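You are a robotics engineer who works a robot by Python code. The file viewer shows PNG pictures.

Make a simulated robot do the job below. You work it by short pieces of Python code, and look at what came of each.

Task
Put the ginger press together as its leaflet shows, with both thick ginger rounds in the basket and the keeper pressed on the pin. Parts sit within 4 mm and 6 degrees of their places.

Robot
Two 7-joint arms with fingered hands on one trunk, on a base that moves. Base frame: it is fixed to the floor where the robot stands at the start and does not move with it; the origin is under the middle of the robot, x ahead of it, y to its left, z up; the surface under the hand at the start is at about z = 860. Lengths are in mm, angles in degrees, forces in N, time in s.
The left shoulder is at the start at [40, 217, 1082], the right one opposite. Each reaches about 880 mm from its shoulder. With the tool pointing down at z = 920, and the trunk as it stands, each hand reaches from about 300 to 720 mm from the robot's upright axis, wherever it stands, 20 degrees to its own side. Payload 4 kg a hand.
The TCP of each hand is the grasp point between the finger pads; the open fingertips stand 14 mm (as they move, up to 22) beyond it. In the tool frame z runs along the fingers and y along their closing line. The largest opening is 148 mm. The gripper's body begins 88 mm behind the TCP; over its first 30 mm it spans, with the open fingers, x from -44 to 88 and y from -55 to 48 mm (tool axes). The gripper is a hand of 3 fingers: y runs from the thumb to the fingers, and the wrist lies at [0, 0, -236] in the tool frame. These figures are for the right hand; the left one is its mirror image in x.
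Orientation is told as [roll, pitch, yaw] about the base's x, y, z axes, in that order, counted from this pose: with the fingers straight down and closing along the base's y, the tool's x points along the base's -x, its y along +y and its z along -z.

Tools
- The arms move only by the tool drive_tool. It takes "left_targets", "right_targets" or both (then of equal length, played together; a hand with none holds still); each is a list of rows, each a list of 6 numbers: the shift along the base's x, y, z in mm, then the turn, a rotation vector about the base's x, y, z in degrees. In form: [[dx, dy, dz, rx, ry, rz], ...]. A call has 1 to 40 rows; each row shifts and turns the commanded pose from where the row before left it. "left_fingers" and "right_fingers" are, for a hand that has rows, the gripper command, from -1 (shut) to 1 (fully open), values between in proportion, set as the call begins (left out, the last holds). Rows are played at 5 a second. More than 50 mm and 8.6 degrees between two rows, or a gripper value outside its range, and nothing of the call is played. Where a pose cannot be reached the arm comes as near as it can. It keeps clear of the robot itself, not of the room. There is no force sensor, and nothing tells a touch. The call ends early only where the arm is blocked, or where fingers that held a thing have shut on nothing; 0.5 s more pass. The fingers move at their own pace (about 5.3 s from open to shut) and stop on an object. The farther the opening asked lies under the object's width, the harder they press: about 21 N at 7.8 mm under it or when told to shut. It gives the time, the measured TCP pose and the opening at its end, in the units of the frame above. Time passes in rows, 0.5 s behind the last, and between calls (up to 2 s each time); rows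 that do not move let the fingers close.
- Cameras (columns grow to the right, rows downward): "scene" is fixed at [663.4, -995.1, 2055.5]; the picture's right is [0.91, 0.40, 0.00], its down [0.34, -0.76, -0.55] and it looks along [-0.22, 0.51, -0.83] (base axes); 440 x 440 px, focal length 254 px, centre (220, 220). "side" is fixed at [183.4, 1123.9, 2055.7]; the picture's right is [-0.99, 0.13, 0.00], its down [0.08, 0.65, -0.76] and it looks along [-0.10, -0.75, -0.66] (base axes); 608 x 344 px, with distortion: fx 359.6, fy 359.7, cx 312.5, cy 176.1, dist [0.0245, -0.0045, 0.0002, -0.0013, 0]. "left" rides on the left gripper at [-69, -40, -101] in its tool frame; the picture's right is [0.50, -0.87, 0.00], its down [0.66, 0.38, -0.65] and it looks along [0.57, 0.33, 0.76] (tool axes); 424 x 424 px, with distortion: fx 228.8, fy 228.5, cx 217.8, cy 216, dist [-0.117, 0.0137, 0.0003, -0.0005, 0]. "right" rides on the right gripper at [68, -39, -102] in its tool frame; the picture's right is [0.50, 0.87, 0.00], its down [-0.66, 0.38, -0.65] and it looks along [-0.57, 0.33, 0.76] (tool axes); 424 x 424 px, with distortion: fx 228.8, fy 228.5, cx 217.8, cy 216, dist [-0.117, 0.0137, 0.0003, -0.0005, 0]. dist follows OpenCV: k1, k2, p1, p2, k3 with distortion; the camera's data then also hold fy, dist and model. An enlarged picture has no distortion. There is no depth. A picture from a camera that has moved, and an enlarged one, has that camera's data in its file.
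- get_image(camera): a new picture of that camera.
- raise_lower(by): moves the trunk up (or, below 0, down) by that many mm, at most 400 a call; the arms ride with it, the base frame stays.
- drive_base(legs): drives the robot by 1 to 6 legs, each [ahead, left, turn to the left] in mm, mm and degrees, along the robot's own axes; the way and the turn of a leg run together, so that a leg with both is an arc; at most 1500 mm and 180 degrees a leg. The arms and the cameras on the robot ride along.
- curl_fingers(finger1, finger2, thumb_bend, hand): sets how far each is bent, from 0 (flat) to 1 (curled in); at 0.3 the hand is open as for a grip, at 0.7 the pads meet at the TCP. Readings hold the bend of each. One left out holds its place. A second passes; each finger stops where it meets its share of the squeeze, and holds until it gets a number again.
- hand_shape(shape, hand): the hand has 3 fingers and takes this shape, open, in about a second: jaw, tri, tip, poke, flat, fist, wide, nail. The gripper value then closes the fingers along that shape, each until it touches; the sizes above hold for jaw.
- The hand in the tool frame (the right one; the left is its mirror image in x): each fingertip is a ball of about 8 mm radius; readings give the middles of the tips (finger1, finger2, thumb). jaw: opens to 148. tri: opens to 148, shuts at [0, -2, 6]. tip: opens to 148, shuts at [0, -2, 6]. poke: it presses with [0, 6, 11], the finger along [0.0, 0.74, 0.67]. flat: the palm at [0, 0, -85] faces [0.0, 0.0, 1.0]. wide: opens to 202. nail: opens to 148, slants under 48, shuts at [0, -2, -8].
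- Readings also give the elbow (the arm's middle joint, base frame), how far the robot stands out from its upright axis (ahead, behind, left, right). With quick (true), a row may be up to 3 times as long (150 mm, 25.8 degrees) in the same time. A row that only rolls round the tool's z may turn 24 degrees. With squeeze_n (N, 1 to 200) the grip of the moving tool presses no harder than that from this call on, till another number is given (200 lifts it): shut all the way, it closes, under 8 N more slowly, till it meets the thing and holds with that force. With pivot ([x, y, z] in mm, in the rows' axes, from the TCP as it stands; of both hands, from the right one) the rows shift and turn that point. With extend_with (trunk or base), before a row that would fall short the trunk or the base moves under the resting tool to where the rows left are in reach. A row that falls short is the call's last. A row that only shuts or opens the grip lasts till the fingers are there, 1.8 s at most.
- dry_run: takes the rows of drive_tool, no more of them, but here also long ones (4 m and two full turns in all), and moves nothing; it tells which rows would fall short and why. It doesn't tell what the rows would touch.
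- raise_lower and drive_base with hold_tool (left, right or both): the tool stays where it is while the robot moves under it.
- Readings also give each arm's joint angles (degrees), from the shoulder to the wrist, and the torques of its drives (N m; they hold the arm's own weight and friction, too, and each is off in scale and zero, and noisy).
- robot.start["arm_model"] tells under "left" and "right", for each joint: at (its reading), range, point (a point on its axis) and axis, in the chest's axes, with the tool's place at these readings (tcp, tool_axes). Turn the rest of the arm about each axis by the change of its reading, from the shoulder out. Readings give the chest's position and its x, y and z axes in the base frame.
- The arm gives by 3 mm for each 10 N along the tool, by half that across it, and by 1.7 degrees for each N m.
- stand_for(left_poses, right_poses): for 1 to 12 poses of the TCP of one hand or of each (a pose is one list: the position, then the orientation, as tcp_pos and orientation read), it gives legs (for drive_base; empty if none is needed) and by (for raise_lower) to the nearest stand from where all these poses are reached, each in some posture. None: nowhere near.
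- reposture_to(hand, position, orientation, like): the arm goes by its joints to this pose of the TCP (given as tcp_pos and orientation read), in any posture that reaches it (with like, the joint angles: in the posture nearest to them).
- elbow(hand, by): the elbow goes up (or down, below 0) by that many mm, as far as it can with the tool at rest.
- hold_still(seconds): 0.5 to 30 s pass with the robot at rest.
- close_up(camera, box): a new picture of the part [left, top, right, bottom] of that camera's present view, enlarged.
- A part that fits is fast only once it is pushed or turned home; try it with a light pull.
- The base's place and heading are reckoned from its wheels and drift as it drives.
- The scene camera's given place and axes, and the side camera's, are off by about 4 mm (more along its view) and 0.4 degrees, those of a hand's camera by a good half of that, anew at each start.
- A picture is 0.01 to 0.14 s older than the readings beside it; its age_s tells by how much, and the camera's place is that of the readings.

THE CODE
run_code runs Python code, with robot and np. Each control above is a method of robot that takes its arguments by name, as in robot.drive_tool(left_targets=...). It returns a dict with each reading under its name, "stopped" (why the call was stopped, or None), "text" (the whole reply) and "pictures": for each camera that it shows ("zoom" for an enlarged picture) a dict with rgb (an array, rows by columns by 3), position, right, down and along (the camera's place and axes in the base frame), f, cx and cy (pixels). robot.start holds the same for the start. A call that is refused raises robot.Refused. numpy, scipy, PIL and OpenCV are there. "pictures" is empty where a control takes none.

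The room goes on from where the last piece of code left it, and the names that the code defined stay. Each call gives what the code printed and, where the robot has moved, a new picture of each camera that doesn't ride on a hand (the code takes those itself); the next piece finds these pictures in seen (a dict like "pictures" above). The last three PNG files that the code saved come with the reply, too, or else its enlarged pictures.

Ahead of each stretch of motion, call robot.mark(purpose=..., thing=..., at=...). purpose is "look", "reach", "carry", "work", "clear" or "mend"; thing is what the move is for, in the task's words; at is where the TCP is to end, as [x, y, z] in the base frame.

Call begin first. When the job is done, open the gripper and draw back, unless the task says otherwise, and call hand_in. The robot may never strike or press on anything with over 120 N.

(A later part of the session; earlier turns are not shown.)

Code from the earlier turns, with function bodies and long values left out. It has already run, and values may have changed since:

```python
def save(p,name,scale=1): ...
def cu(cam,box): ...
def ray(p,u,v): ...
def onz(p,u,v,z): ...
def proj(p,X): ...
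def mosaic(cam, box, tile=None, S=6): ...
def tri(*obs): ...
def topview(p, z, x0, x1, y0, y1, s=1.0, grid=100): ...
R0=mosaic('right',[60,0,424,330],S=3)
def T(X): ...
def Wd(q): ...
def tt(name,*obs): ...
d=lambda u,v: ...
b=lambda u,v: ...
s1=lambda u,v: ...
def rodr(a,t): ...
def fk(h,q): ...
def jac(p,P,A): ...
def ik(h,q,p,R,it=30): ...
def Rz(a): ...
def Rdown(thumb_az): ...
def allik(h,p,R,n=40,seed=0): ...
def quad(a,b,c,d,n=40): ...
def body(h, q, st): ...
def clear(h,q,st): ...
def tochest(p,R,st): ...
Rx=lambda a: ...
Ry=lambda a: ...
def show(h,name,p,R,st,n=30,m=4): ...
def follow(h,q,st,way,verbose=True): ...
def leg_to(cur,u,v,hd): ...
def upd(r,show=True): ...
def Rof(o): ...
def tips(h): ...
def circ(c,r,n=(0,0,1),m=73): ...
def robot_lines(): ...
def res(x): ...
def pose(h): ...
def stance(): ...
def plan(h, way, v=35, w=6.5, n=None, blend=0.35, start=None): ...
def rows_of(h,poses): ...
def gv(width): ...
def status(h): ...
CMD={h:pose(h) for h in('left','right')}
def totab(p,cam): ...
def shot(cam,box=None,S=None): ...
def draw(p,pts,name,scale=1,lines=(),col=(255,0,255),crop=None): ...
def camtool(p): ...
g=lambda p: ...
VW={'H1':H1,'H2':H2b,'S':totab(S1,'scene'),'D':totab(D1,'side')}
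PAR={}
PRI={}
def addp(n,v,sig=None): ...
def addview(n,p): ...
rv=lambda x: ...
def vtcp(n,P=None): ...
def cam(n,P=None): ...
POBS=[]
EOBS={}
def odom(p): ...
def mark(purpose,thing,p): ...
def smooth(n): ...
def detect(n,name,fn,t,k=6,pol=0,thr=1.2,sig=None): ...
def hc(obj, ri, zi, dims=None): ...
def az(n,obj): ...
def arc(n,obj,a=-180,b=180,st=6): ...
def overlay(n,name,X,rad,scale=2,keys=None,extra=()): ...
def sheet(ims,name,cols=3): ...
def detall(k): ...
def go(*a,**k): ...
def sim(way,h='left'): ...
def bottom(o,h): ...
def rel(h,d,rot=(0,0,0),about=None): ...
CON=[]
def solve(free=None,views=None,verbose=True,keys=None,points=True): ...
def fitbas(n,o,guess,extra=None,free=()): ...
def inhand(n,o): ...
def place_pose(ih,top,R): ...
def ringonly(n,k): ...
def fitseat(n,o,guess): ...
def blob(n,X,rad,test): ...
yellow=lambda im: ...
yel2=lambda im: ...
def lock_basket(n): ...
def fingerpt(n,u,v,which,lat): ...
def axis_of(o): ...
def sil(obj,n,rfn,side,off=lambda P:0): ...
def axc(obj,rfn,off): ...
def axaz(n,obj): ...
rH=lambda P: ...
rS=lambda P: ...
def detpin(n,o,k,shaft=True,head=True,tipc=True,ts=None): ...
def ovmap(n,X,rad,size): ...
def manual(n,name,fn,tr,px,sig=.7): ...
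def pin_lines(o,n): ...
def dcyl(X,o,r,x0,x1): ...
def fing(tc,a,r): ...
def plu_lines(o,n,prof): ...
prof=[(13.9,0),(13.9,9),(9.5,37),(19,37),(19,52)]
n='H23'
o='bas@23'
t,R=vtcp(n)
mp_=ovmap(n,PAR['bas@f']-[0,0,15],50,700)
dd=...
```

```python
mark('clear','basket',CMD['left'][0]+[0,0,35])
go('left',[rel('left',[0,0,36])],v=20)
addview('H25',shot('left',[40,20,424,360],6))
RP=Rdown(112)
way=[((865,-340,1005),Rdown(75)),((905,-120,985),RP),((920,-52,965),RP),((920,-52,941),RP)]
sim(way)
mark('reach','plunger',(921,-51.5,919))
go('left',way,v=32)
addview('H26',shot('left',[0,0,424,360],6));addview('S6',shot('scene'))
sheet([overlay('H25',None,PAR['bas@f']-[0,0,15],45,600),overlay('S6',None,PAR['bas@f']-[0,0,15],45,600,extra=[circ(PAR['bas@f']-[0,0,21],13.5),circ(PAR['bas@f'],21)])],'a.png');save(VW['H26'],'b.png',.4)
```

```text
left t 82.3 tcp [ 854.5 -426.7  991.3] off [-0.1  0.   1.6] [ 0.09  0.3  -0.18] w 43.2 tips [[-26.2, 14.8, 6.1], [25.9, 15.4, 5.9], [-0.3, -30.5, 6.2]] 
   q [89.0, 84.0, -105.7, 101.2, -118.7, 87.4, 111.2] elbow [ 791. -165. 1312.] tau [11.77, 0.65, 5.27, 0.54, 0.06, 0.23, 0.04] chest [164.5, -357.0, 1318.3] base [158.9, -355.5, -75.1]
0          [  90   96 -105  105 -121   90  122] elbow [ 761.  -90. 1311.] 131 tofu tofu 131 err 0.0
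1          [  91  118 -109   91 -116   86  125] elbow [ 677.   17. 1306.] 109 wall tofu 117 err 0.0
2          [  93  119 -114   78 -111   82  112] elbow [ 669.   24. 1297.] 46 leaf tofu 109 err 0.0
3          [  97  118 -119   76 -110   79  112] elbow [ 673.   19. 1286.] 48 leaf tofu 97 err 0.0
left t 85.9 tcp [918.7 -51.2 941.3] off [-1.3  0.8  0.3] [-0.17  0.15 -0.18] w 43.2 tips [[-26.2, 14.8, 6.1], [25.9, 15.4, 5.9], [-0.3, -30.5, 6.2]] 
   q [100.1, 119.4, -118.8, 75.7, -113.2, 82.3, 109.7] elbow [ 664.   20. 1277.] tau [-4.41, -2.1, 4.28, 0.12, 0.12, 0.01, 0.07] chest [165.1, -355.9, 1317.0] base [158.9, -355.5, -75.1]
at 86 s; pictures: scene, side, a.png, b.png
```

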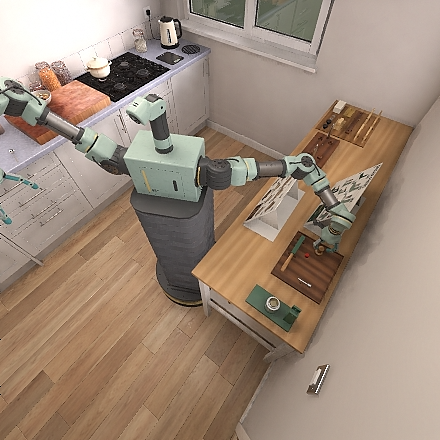

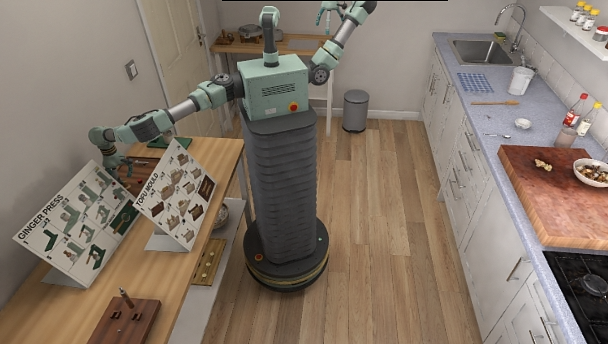

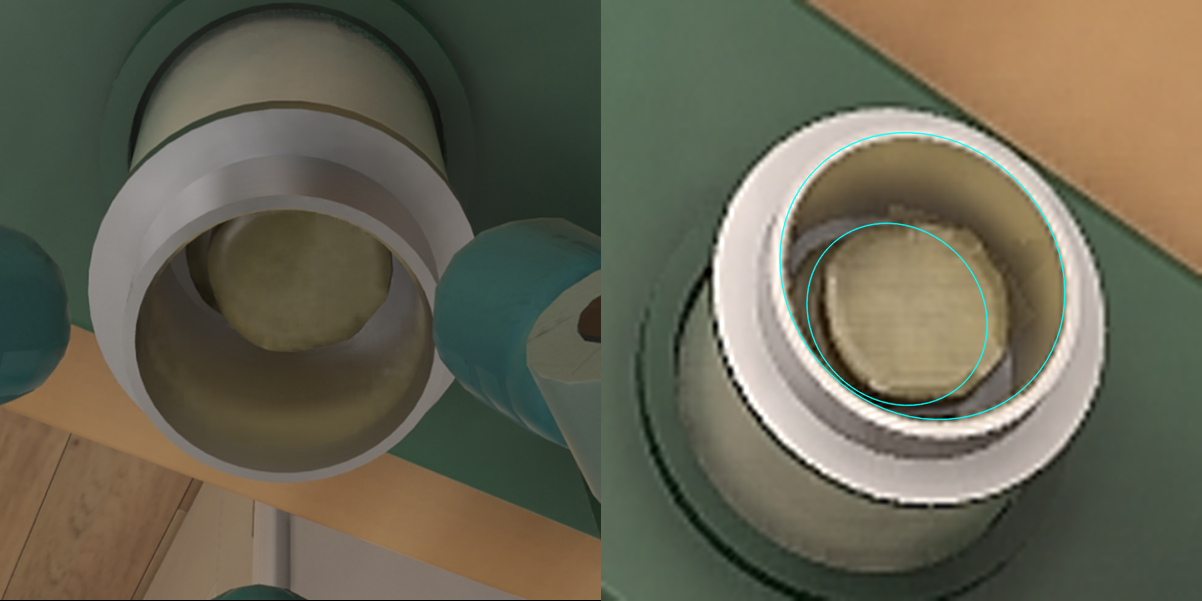

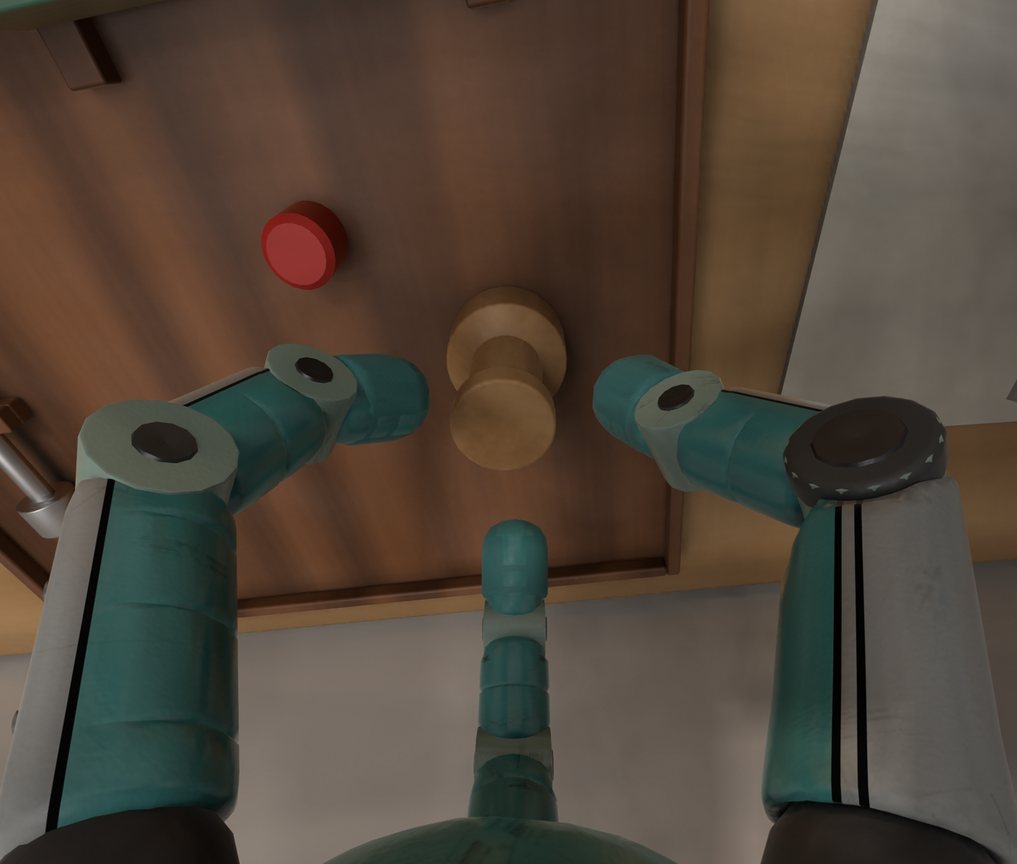

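```python
for k in [k for k in EOBS if k[1].startswith('plu')]: del EOBS[k]
addp('plu_d',[14,19.3,38.5,51],[1,1,2,2]);PAR['plu']=np.array([922.1,-51.1,917.5])
def detplu(n,o,k,foot=True):
    detect(n,'plu_t',hc(o,0,None),arc(n,o,110,250,4),k,pol=0)
    if foot: detect(n,'plu_f',hc(o,1,2),arc(n,o,-110,110,4),k,pol=1)
addp('bas@g',PAR['bas@f']+[.7,-.3,0]);CON.append(lambda P:(P['bas@g'][2]-P['bas@f'][2])/.1)
for n in('H19','H22','H23','H25','H26'): PRI['v_'+n][1][:3]=.6
PAR['v_H25'][:3]=[2.6,.5,0];PAR['v_H26'][:3]=[2,1.5,0]
POBS.append(('H26',(lambda P:P['p_keec']),np.array([298,252])/.4,2))
for k in(14,8,4):
    for n in('H2','H9','H11','H26'): detplu(n,'plu',k)
    detect('H26','kee_t',hc('kee',0,2),arc('H26','kee',95,265),k)
    for n in('H25','S6'):
        o='bas@g';detect(n,'bas_i',hc(o,1,None),arc(n,o),k if n[0]=='H' else 4,pol=-1);detect(n,'bas_f',hc(o,2,3),arc(n,o,-60,100,3),k if n[0]=='H' else 4,pol=1);ringonly(n,k if n[0]=='H' else 3)
    solve(verbose=(k==4) and ['m','v_H2','v_H19','bas@g','bas@f','plu','kee','ring','pin','p_f'])
print(vtcp('H26')[0])
sheet([overlay('H26',None,PAR['plu']-[0,0,20],45,500),overlay('H25',None,PAR['bas@g']-[0,0,20],50,500)],'a.png')
```

```text
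cost 252.0 4816
mount [ 4.56  0.31 -0.12 -0.2   0.33  0.04] +- [0.23 0.22 1.63 0.05 0.05 0.06]
v_H2 [ 0.43  0.21  0.01 -0.03  0.06 -0.02] +- [0.31 0.25 0.33 0.07 0.07 0.06]
p_fLb [ 967.84 -419.03 1006.56] +- [0.61 0.97 1.96]
p_fLf [ 931.8  -419.23 1007.  ] +- [0.49 1.03 1.99]
p_fRf [ 931.55 -455.86 1006.4 ] +- [0.54 0.97 2.11]
p_fRb [ 967.59 -455.92 1006.14] +- [0.69 0.9  2.06]
plu [920.99 -53.33 919.37] +- [0.27 0.35 1.66]
plu_d [13.79 18.88 37.7  51.  ] +- [0.11 0.05 0.15 2.  ]
kee [ 880.72 -105.26  881.92] +- [0.25 0.32 1.66]
kee_d [ 9.9  16.28  1.  ] +- [0.06 0.22 0.05]
ring [ 862.7  -436.69  881.97] +- [0.19 0.19 1.66]
ring_d [28.12 32.97  5.7 ] +- [0.05 0.05 0.2 ]
bas@f [ 862.   -437.16  941.96] +- [0.2  0.2  1.65]
pin [ 952.2  -243.62  875.8   180.22   -0.35] +- [0.29 0.25 1.71 0.11 0.62]
pin_d [ 9.94 14.29  3.91 52.39  2.5 ] +- [0.07 0.12 0.04 0.3  1.  ]
v_H19 [ 0.45 -0.08  0.11 -0.   -0.01  0.  ] +- [0.36 0.45 0.55 0.12 0.12 0.12]
v_H20 [-0.  0. -0.  0.  0.  0.] +- [0.5  0.5  0.5  0.12 0.12 0.12]
v_H21 [0. 0. 0. 0. 0. 0.] +- [0.5  0.5  0.5  0.12 0.12 0.12]
v_H22 [-0.47  0.06  0.38 -0.    0.01 -0.  ] +- [0.3  0.33 0.36 0.11 0.09 0.12]
v_H23 [ 0.28  0.4   0.16  0.03 -0.02  0.  ] +- [0.32 0.34 0.5  0.12 0.12 0.12]
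v_H24 [-0.  0. -0.  0.  0.  0.] +- [0.5  0.5  0.5  0.12 0.12 0.12]
v_H25 [-0.06 -0.08 -0.27 -0.07  0.01 -0.  ] +- [0.32 0.33 0.31 0.1  0.1  0.12]
v_H26 [ 0.58  0.06  0.55 -0.03 -0.   -0.01] +- [0.35 0.4  0.3  0.09 0.11 0.11]
bas@g [ 862.7  -437.63  941.99] +- [0.21 0.22 1.65]
[918.92549815 -49.98123857 941.64755124]
at 86 s; pictures: a.png
```

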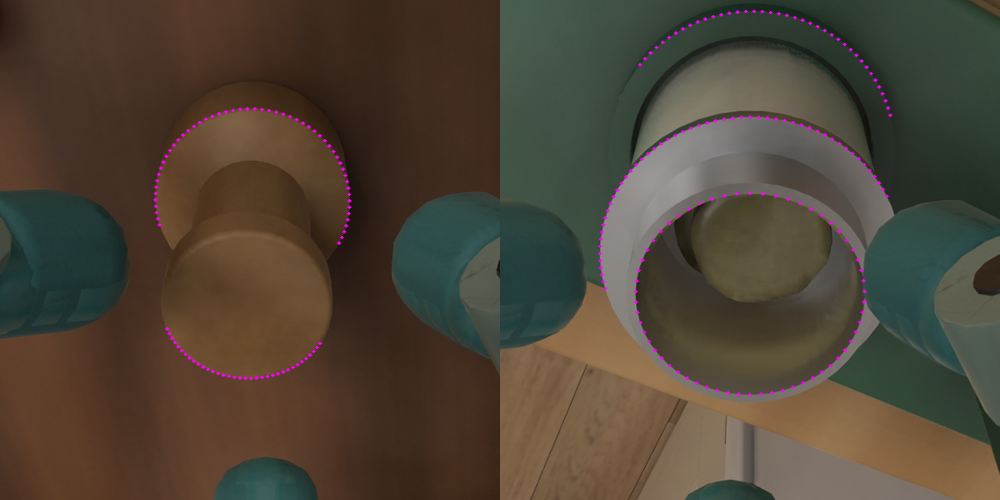

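```python
go('left',[rel('left',[2,-3,-8]),rel('left',[2,-3,-22.5])],v=10)
go('left',width=0,hold=1,squeeze_n=12)
mark('carry','plunger',(862.7,-437.6,976))
go('left',[rel('left',[-4,-8,65])],v=20)
addview('H27',shot('left',[0,0,424,360],6))
def fitplu(n,o,guess,extra=None,free=()):
    addp(o,guess,[9,9,1.5,5,5])
    for k in(24,12,4):
        detect(n,'plu_t',hc(o,0,None),np.r_[arc(n,o,100,150,3),arc(n,o,210,260,3)],k,pol=0);detect(n,'plu_f',hc(o,1,2),arc(n,o,-75,75,3),k,pol=1)
        if extra: extra(n,k)
        solve(free=[o]+list(free),views=[n],verbose=(k==4))
n='H27';o='plu@27';fitplu(n,o,np.r_[vtcp(n)[0]+[0,0,-1.5],0,0]);ih=inhand(n,o);print(ih)
sheet([overlay(n,None,PAR[o][:3]-[0,0,20],45,700,extra=[hc(o,1,3)(dict(PAR,plu_d=np.array([13.8,18.9,37.7,52.5])),arc(n,o,-80,80))])],'a.png');save(VW[n],'b.png',.4)
```

```text
left t 87.3 tcp [922.3 -54.5 920.2] off [0.3 0.5 1.7] [-0.17  0.15 -0.18] w 43.2 tips [[-26.2, 14.8, 6.1], [25.9, 15.4, 5.9], [-0.3, -30.5, 6.2]] 
   q [103.5, 118.3, -124.1, 73.7, -112.2, 79.2, 110.6] elbow [ 672.   15. 1266.] tau [-4.72, -2.88, 4.14, 0.41, 0.23, 0.05, -0.02] chest [165.1, -355.8, 1317.0] base [158.9, -355.5, -75.1]
left t 88.8 tcp [922.3 -54.2 919.9] off [0.3 0.8 1.4] [-0.17  0.15 -0.18] w 21.8 tips [[-18.8, 9.0, 6.0], [15.6, 10.2, 6.6], [-0.2, -18.4, 5.6]] 
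   q [103.5, 118.4, -124.2, 73.7, -112.3, 79.2, 110.6] elbow [ 672.   15. 1266.] tau [-4.31, -2.64, 5.06, 0.19, 0.2, 0.14, 0.02] chest [165.2, -355.8, 1317.0] base [158.9, -355.5, -75.1]
left t 90.5 tcp [916.4 -61.4 982.4] off [-1.6  1.6 -1.1] [-0.04  0.09 -0.18] w 22.2 tips [[-17.2, 10.1, 4.6], [16.0, 8.4, 6.9], [-0.2, -18.4, 5.6]] 
   q [93.4, 120.5, -109.0, 81.2, -114.7, 87.8, 111.1] elbow [ 662.   27. 1299.] tau [-5.99, -0.4, 4.93, 0.65, 0.17, 0.26, 0.04] chest [164.7, -357.1, 1315.9] base [158.9, -355.5, -75.1]
cost 13.9 84
plu@27 [915.02 -61.26 983.5   -1.45   0.1 ] +- [0.98 0.18 0.84 0.24 1.23]
(array([-0.45073979,  0.46771156, -0.59056619]), array([ 0.00907061, -0.02158046, -0.99972597]))
at 90 s; pictures: scene, side, a.png, b.png
```

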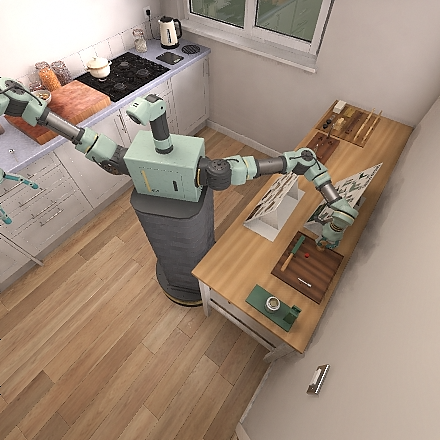

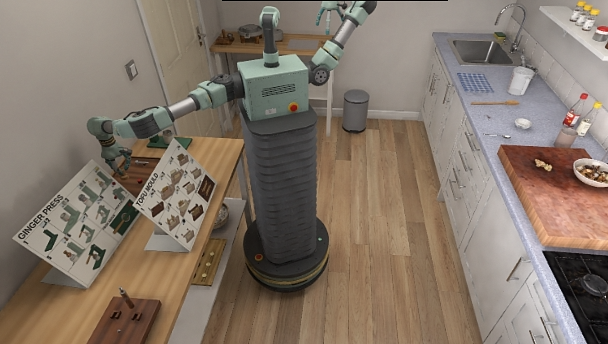

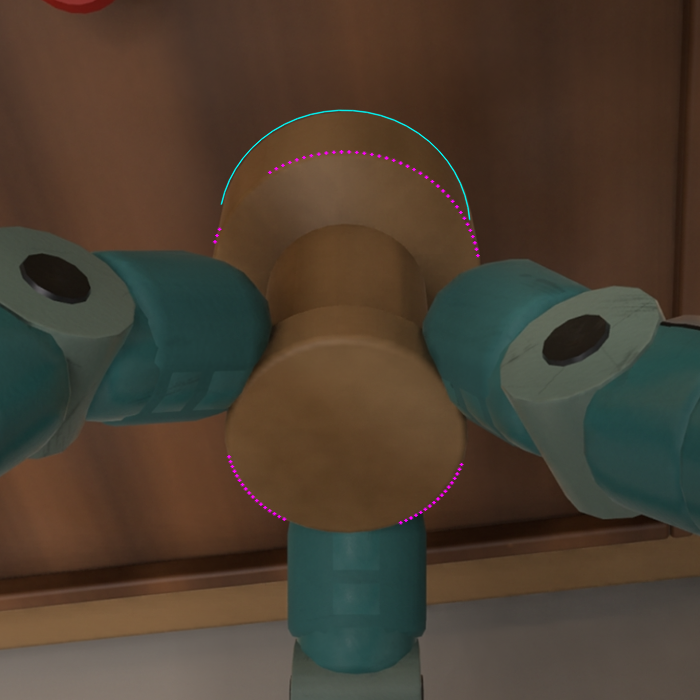

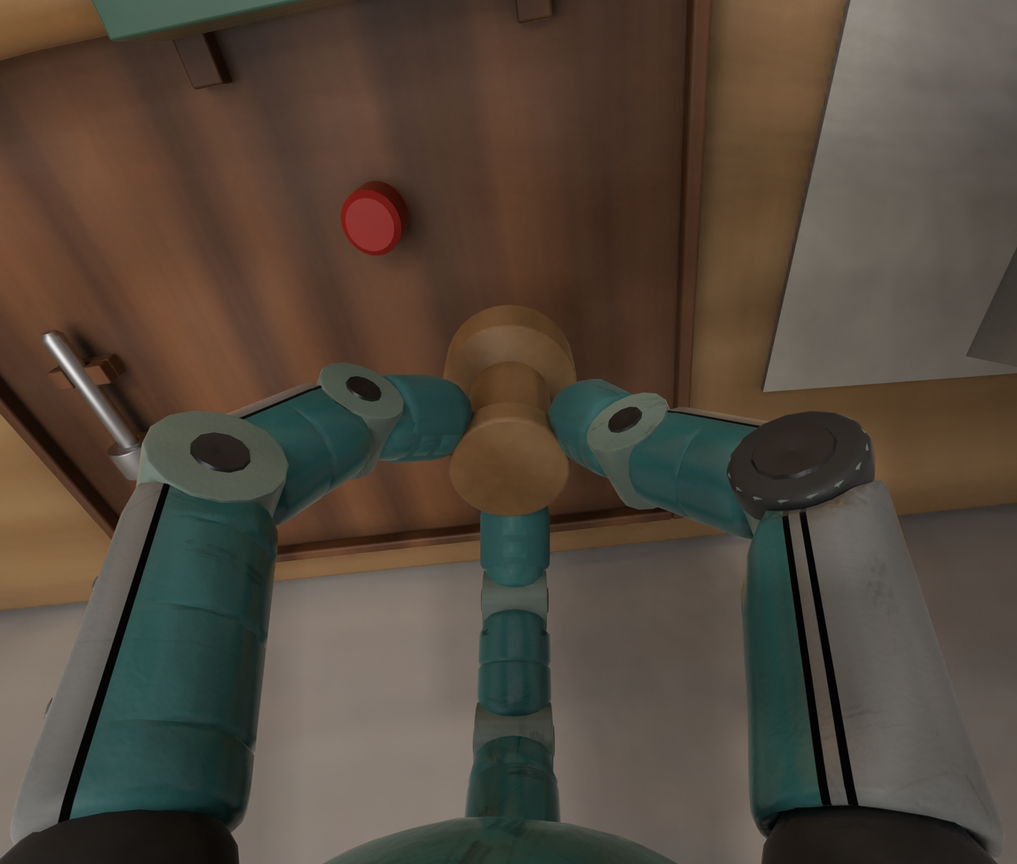

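```python
addp('plu_d',[13.8,18.9,37.7,52.5],[.2,.1,.3,.5])
p,R=place_pose(ih,PAR['bas@g']+[0,0,53+4],Rdown(80));p=p+[1,-.3,-1]
go('left',[((900,-130,1015),Rdown(105)),((865,-340,1035),Rdown(85)),(p+[0,0,30],R),(p,R)],v=32)
addview('H28',shot('left',[0,0,424,360],6));addview('D7',shot('side',[120,110,221,167]));addview('S7',shot('scene',[245,270,318,343]))
n='H28';o='plu@28';t,R=vtcp(n)
def baslock(n,k):
    o='bas@g';detect(n,'bas_f',hc(o,2,3),arc(n,o,-60,60,3),k,pol=1);detect(n,'bas_i',hc(o,1,None),arc(n,o,-50,50,3),min(k,10),pol=-1);ringonly(n,k)
fitplu(n,o,np.r_[t+R@ih[0],0,0],baslock,['v_'+n]);print(bottom(o,53),PAR['bas@g'],inhand(n,o))
T_=np.arange(0,361,6.);ex=[hc(o,1,3)(PAR,T_),hc(o,1,2)(PAR,T_),hc('bas@g',0,None)(PAR,T_)]
sheet([overlay(n,None,PAR[o][:3]-[0,0,40],55,600),overlay('D7',None,PAR[o][:3]-[0,0,40],55,600,extra=ex),overlay('S7',None,PAR[o][:3]-[0,0,40],55,600,extra=ex)],'a.png');save(VW[n],'b.png',.4)
```

```text
left t 94.2 tcp [ 863.5 -438.   999.7] off [-0.7 -0.5  2.3] [-0.02  0.12 -0.07] w 23.5 tips [[-17.2, 10.1, 4.6], [16.0, 8.4, 6.9], [-0.1, -18.0, 4.8]] 
   q [85.8, 82.0, -100.3, 99.2, -121.0, 91.5, 134.7] elbow [ 791. -177. 1307.] tau [11.74, 0.96, 5.29, 0.56, 0.14, 0.01, 0.0] chest [164.8, -358.5, 1316.5] base [158.9, -355.5, -75.1]
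cost 32.6 214
v_H28 [ 0.29  0.62 -0.05  0.06 -0.01  0.  ] +- [0.12 0.12 0.37 0.06 0.06 0.12]
plu@28 [ 861.61 -437.11 1000.48    0.73   -0.65] +- [0.69 0.61 0.82 0.78 0.88]
[ 862.20715212 -436.43436666  947.49178146] [ 862.69927751 -437.63316179  941.98762227] (array([-0.83663049,  0.55031825, -1.03372469]), array([-0.00168754, -0.00639379, -0.99997814]))
at 94 s; pictures: scene, side, a.png, b.png
```

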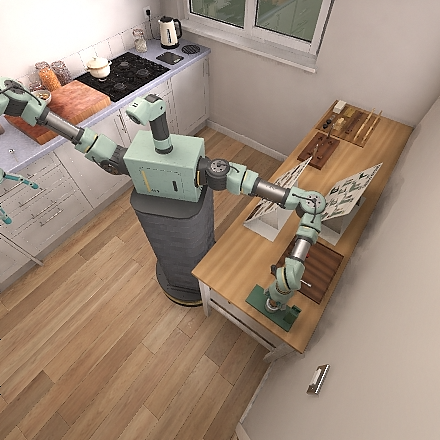

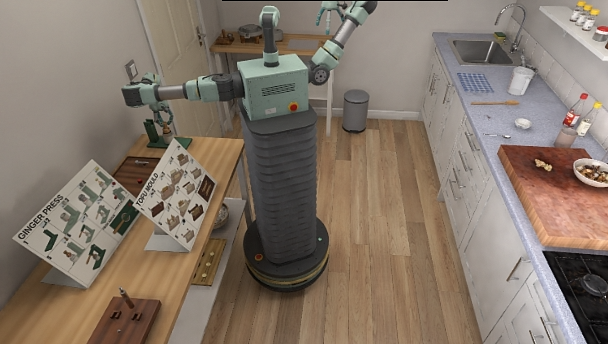

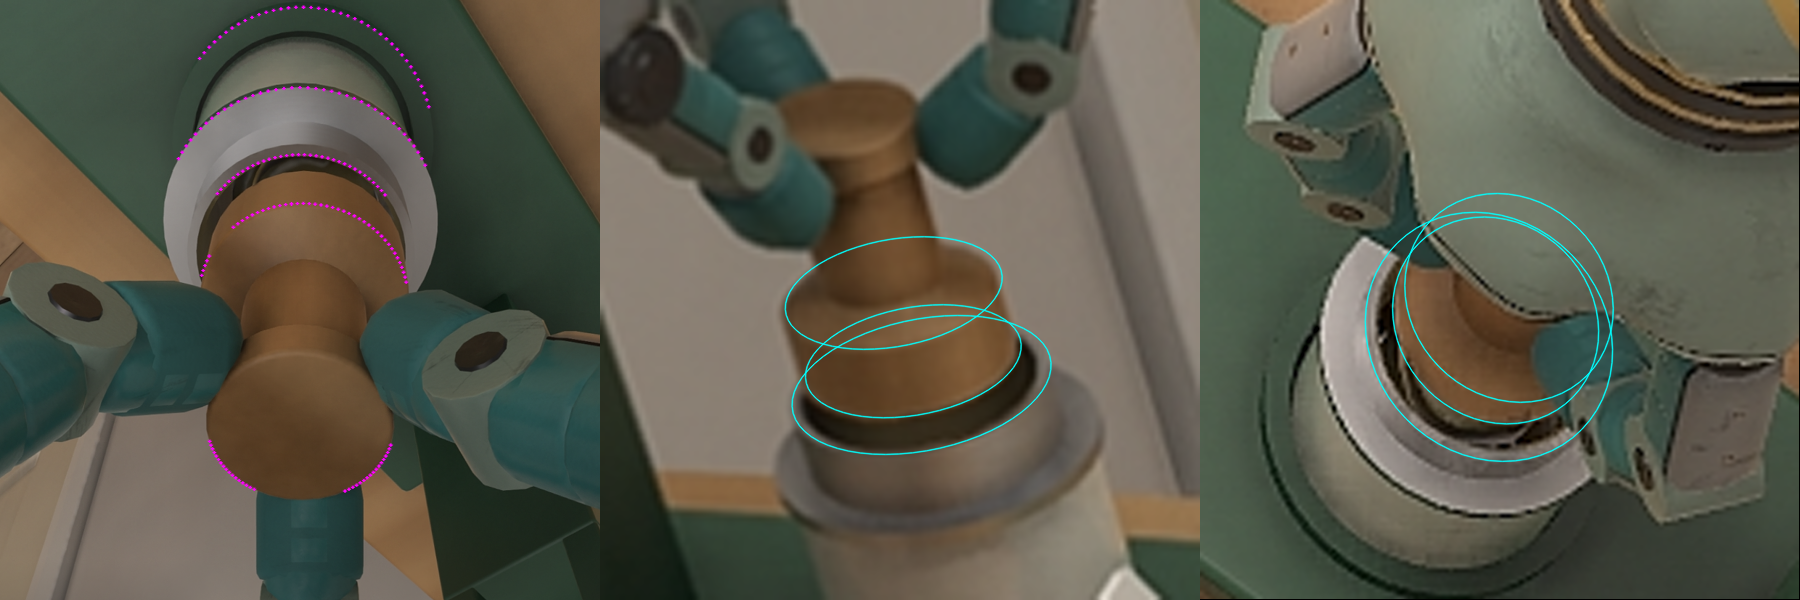

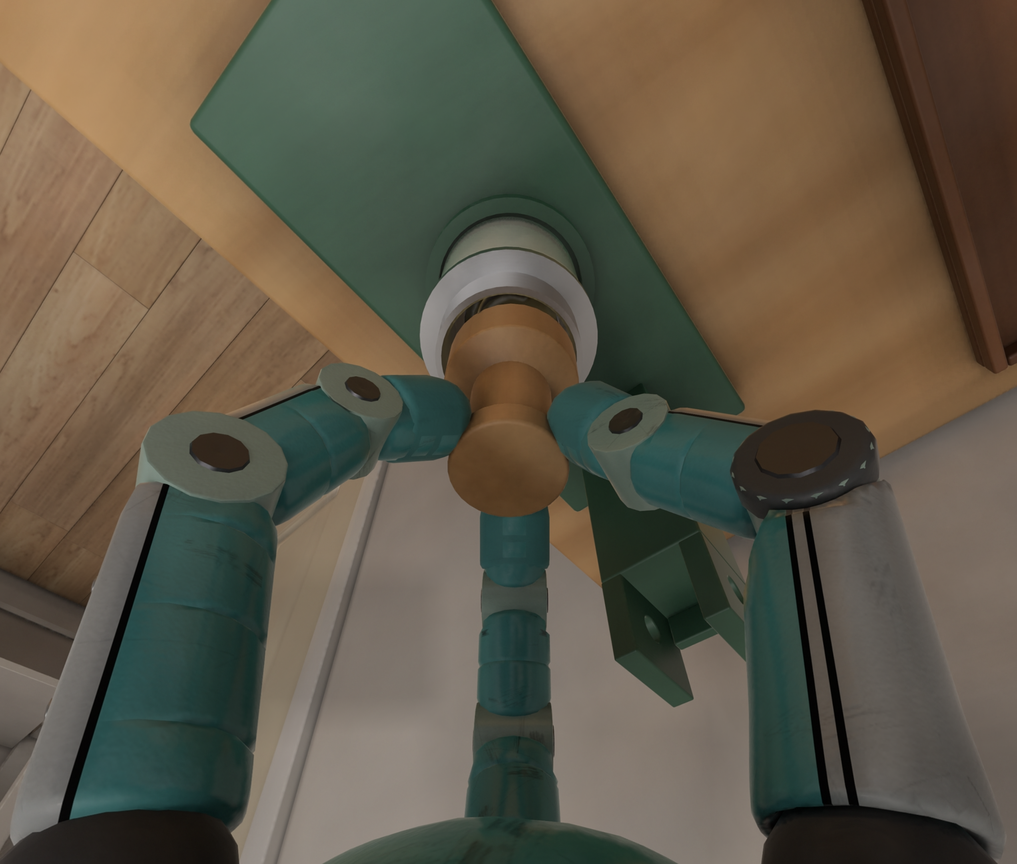

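```python
go('left',poses=[rel('left',(.3,-1.3,z)) for z in(-1,-3,-6,-10,-15,-20,-24,-26,-27)])
addview('H29',shot('left',[0,0,424,360],6))
n='H29';o='plu@29';t,R=vtcp(n);ih=inhand('H28','plu@28')
fitplu(n,o,np.r_[t+R@ih[0],0,0],baslock,['v_'+n]);print(bottom(o,53),PAR['bas@g'],inhand(n,o))
sheet([overlay(n,None,PAR[o][:3]-[0,0,30],55,600)],'a.png')
```

```text
left t 96.3 tcp [ 862.7 -439.9  973.7] off [-1.9 -1.1  3.3] [-0.13  0.04 -0.07] w 24.1 tips [[-17.2, 10.1, 4.6], [16.0, 8.4, 6.9], [-0.1, -18.0, 4.8]] 
   q [82.1, 80.7, -100.7, 97.6, -119.8, 86.2, 137.0] elbow [ 794. -186. 1302.] tau [9.93, 0.64, 4.17, 0.31, 0.19, -0.09, 0.02] chest [164.6, -358.1, 1317.3] base [158.9, -355.5, -75.1]
cost 38.5 218
v_H29 [ 0.57  0.84 -0.24  0.05 -0.01  0.  ] +- [0.11 0.1  0.31 0.06 0.06 0.12]
plu@29 [ 861.43 -438.4   975.35   -0.22   -2.28] +- [0.64 0.57 0.76 0.71 0.77]
[ 863.54334953 -438.60518504  922.39079342] [ 862.69927751 -437.63316179  941.98762227] (array([-1.24017422,  0.15957007, -1.86920727]), array([-0.03148883, -0.01599051, -0.99937618]))
at 96 s; pictures: scene, side, a.png
```

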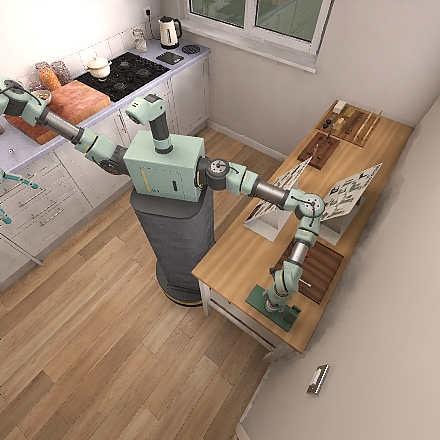

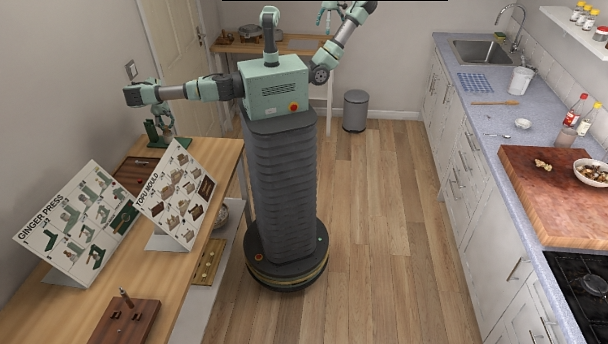

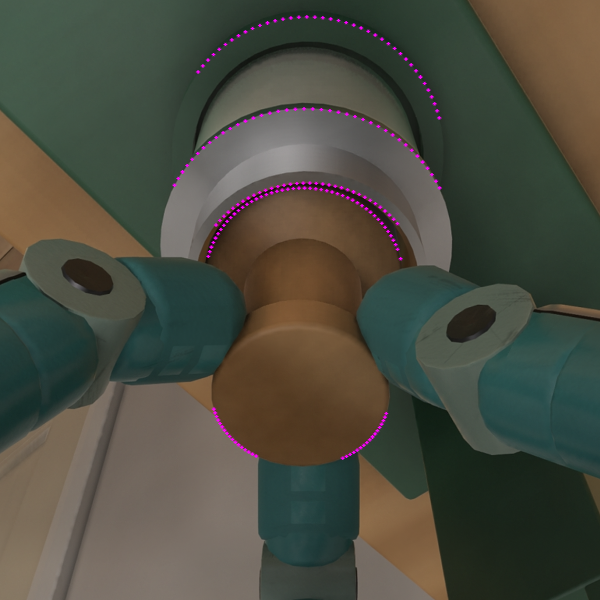

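```python
mark('clear','plunger',CMD['left'][0]+[0,0,40])
go('left',width=46,hold=1)
go('left',[rel('left',[0,0,42])],v=22)
addview('H30',shot('left',[0,0,424,360],6));save(VW['H30'],'a.png',.4)
FX=np.array([949.6,-437.5,992])
sheet([overlay(n,None,FX,36,600,keys=[]) for n in('H1','H28','H30','S6','D2','H29')],'b.png')
```

```text
left t 97.5 tcp [ 864.1 -437.3  972. ] off [-0.4  1.5  1.6] [-0.02  0.12 -0.07] w 45.9 tips [[-26.2, 15.1, 4.9], [26.6, 15.3, 5.8], [0.4, -30.0, 5.6]] 
   q [81.8, 80.7, -100.8, 97.6, -119.8, 85.9, 137.2] elbow [ 792. -188. 1300.] tau [13.17, 1.41, 4.73, 0.83, 0.14, 0.21, -0.06] chest [164.8, -358.1, 1316.5] base [158.9, -355.5, -75.1]
left t 98.7 tcp [ 863.9 -440.  1013.1] off [-0.6 -1.2  0.7] [-0.02  0.12 -0.07] w 46.2 tips [[-26.2, 15.1, 4.9], [26.6, 15.3, 5.8], [0.4, -30.0, 5.6]] 
   q [86.4, 82.2, -98.3, 99.5, -121.9, 94.8, 133.3] elbow [ 790. -178. 1313.] tau [13.31, 1.22, 5.13, 0.63, 0.11, 0.22, -0.08] chest [165.0, -358.2, 1316.5] base [158.9, -355.5, -75.1]
at 99 s; pictures: scene, side, a.png, b.png
```

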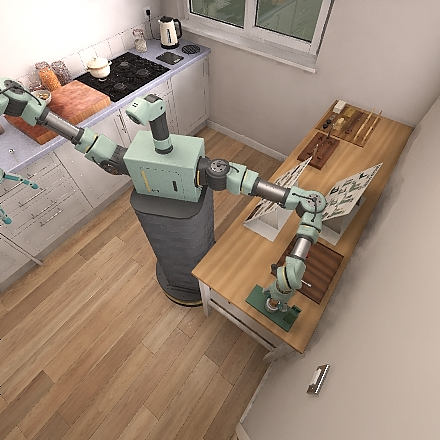

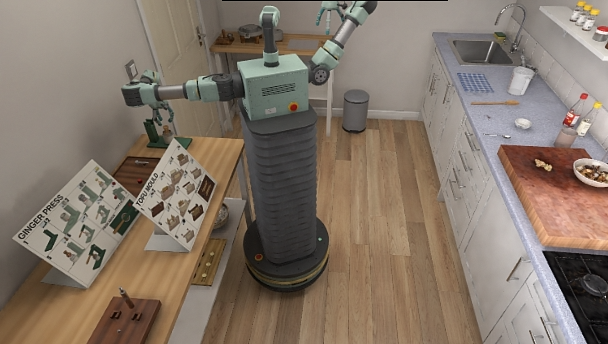

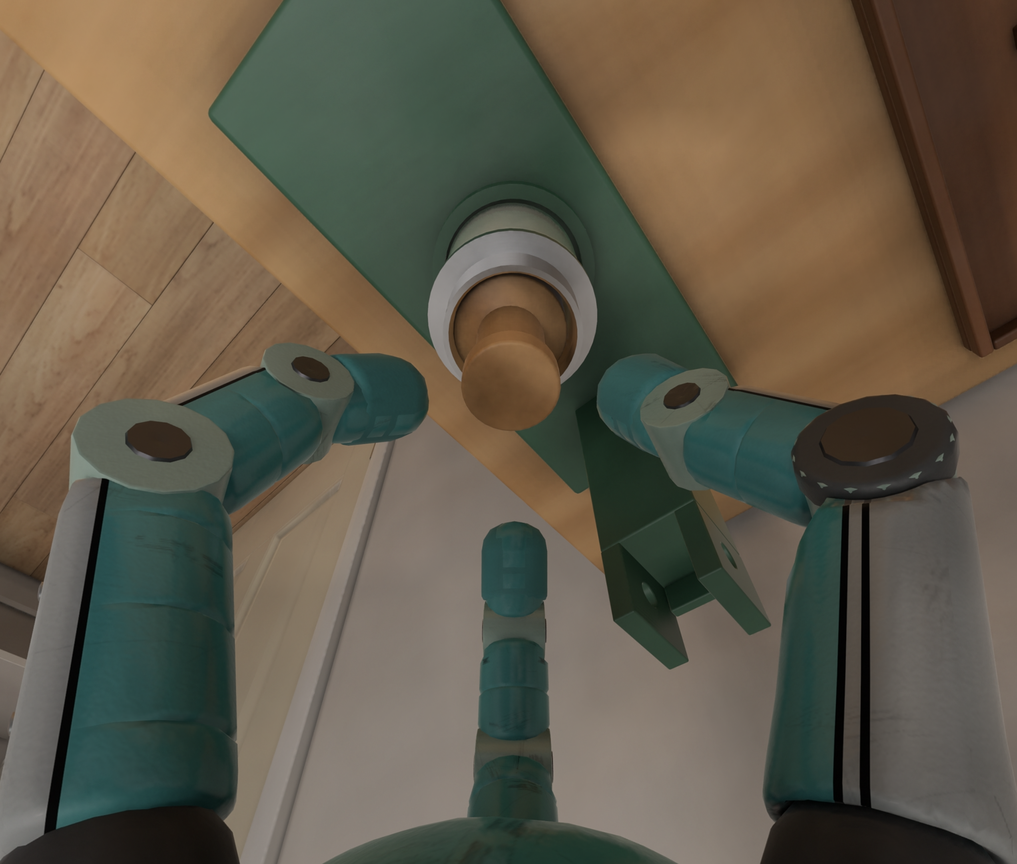

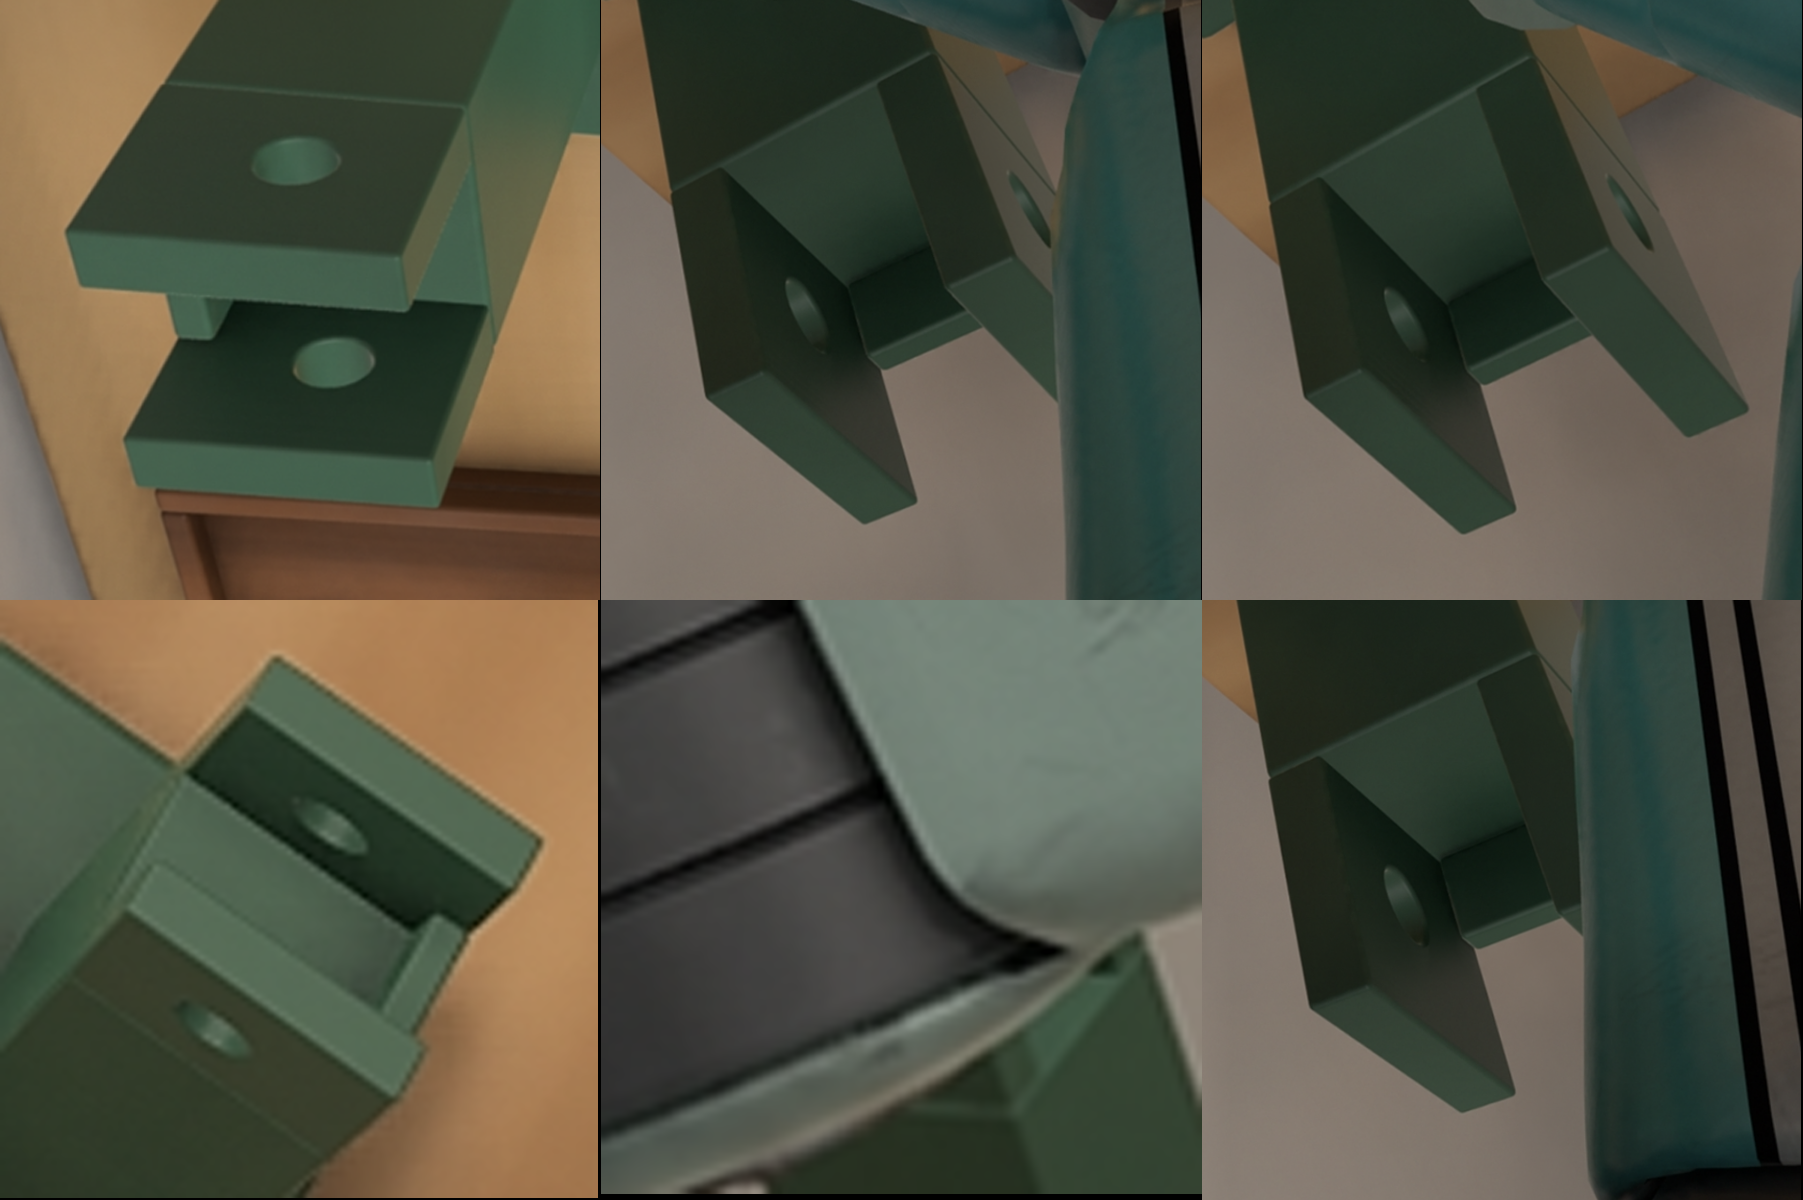

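```python
mps={n:ovmap(n,FX,36,600) for n in('H1','H28','H30','S6','H29')};OX={'H1':(0,0),'H28':(601,0),'H30':(1202,0),'S6':(0,600),'H29':(1202,600)}
addp('fk',[949.6,-437.5,1006.5,0]);addp('fk_d',[18,18.3,11.2,31,18,0,4.5,4,14],3)
def FK(P,X): return P['fk'][:3]+np.asarray(X,float)@Rz(P['fk'][3]).T
def fkp(f): return lambda P:FK(P,f(P['fk_d']))
def fkl(fa,fb): return lambda P,t:FK(P,np.array(fa(P['fk_d']))*(1-t[:,None])+np.array(fb(P['fk_d']))*t[:,None])
def fkh(fv):
    def fn(P,t):
        d=P['fk_d'];a=np.radians(t);return FK(P,np.stack([d[5]+d[6]*np.cos(a),np.full(len(t),fv(d)),-d[4]+d[6]*np.sin(a)],1))
    return fn
cp={'floorRf':(lambda d:(-d[0],-d[2],-d[3]),dict(H28=(721,166),H30=(1323,178),H29=(1322,756))),
'floorLf':(lambda d:(-d[0],d[2],-d[3]),dict(H28=(877,84),H30=(1476,89),H29=(1477,682),H1=(489,306),S6=(187,773))),
'stopRb':(lambda d:(d[0]-d[7],-d[2],-d[3]),dict(H28=(848,286),H30=(1448,304),H29=(1441,862))),
'stopRt':(lambda d:(d[0],-d[2],-d[8]),dict(H28=(884,371),H30=(1484,386),H29=(1478,950))),
'stopLt':(lambda d:(d[0]-d[7],d[2],-d[8]),dict(H1=(213,341),S6=(438,912))),}
for k,(f_,o_) in cp.items():
    for n,uv in o_.items(): POBS.append((n,fkp(f_),mps[n]([uv],*OX[n])[0],1.5))
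FL={}
for s_,sn in((1,'L'),(-1,'R')):
    for i_,io in((1,'o'),(2,'i')):
        FL[f'top{sn}{io}']=fkl(lambda d,s=s_,i=i_:(-d[0],s*d[i],0),lambda d,s=s_,i=i_:(d[0],s*d[i],0))
        for e_,en in((1,'b'),(-1,'f')): FL[f'ver{sn}{io}{en}']=fkl(lambda d,s=s_,i=i_,e=e_:(e*d[0],s*d[i],0),lambda d,s=s_,i=i_,e=e_:(e*d[0],s*d[i],-d[3] if(i==1 or e<0) else -d[8]))
        FL[f'hole{sn}{io}']=fkh(lambda d,s=s_,i=i_:s*d[i])
    for e_,en in((1,'b'),(-1,'f')): FL[f'end{sn}{en}']=fkl(lambda d,s=s_,e=e_:(e*d[0],s*d[1],0),lambda d,s=s_,e=e_:(e*d[0],s*d[2],0))
def detfk(n,names,k):
    for nm in names.split():
        t=np.arange(0,360,12.) if nm.startswith('hole') else np.linspace(.2,.8,5) if nm.startswith('end') else np.linspace(.08,.92,16)
        detect(n,'fk_'+nm,FL[nm],t,k,thr=.7)
allt='topLo topLi topRo topRi endLb endRb endLf endRf'
VIS={'H1':allt+' holeRo holeLi verRob verRof verLib','H30':allt+' holeRi holeLo verRof verLif verRib verLob','H28':'topRo topRi endRb endRf verRof verLif verRib holeRi endLf','H29':'topRo topRi endRb endRf verRof verLif verRib holeRi','S6':allt+' holeRo holeLi','D':allt+' holeLo verLob verRof'}
addp('plu@f',[862.5,-438,974.5])
for k in(14,7,4):
    for n,v_ in VIS.items(): detfk(n,v_,k if n[0]=='H' else 2.5)
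    baslock('H30',k);detect('H30','plu_t',hc('plu@f',0,None),arc('H30','plu@f',100,260,4),k);detect('H30','plu_f',hc('plu@f',1,2),arc('H30','plu@f',-100,-50,4),6,pol=1)
    solve(verbose=(k==4) and ['m','s','fk','plu@f','ring','v_H30'])
def fk_lines(): return [f(PAR,np.arange(0,361,10.) if k.startswith('hole') else np.array([0,1.])) for k,f in FL.items()]
sheet([overlay(n,None,FX,36,600,keys=['fk']) for n in('H1','H30','D')],'a.png')
addview('R0',totab(R0,'scene'));VW['R0']['cam']='right';addp('v_R0',np.zeros(6),[8,8,4,.5,.5,.5])
LX=np.array([826,-75,885]);sheet([overlay(n,None,LX,80,600,keys=[]) for n in('S6','H2','R0')],'b.png')
```

```text
cost 689.9 6502
mount [ 4.51  0.16  0.6  -0.19  0.31  0.03] +- [0.18 0.18 0.96 0.04 0.04 0.06]
scene [-13.32  -1.79   0.26   0.09  -0.42   0.07] +- [1.7  1.11 1.81 0.07 0.09 0.05]
side [-12.45  -0.44   1.53  -0.01   0.15  -0.09] +- [8.58 5.48 6.75 0.18 0.23 0.17]
ring [ 862.54 -436.83  881.13] +- [0.15 0.15 0.99]
ring_d [28.12 32.98  5.74] +- [0.05 0.05 0.19]
v_H30 [-0.05  0.1  -0.58  0.03 -0.    0.07] +- [0.2  0.21 0.19 0.05 0.05 0.06]
fk [ 949.49 -437.76 1005.85   -0.75] +- [0.2  0.18 0.97 0.07]
fk_d [17.92 18.63 10.95 30.38 16.83 -1.92  4.93  4.23 19.04] +- [0.03 0.03 0.02 0.1  0.06 0.05 0.04 0.16 0.13]
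plu@f [ 862.82 -439.28  973.02] +- [0.26 0.21 0.95]
at 99 s; pictures: a.png, b.png
```

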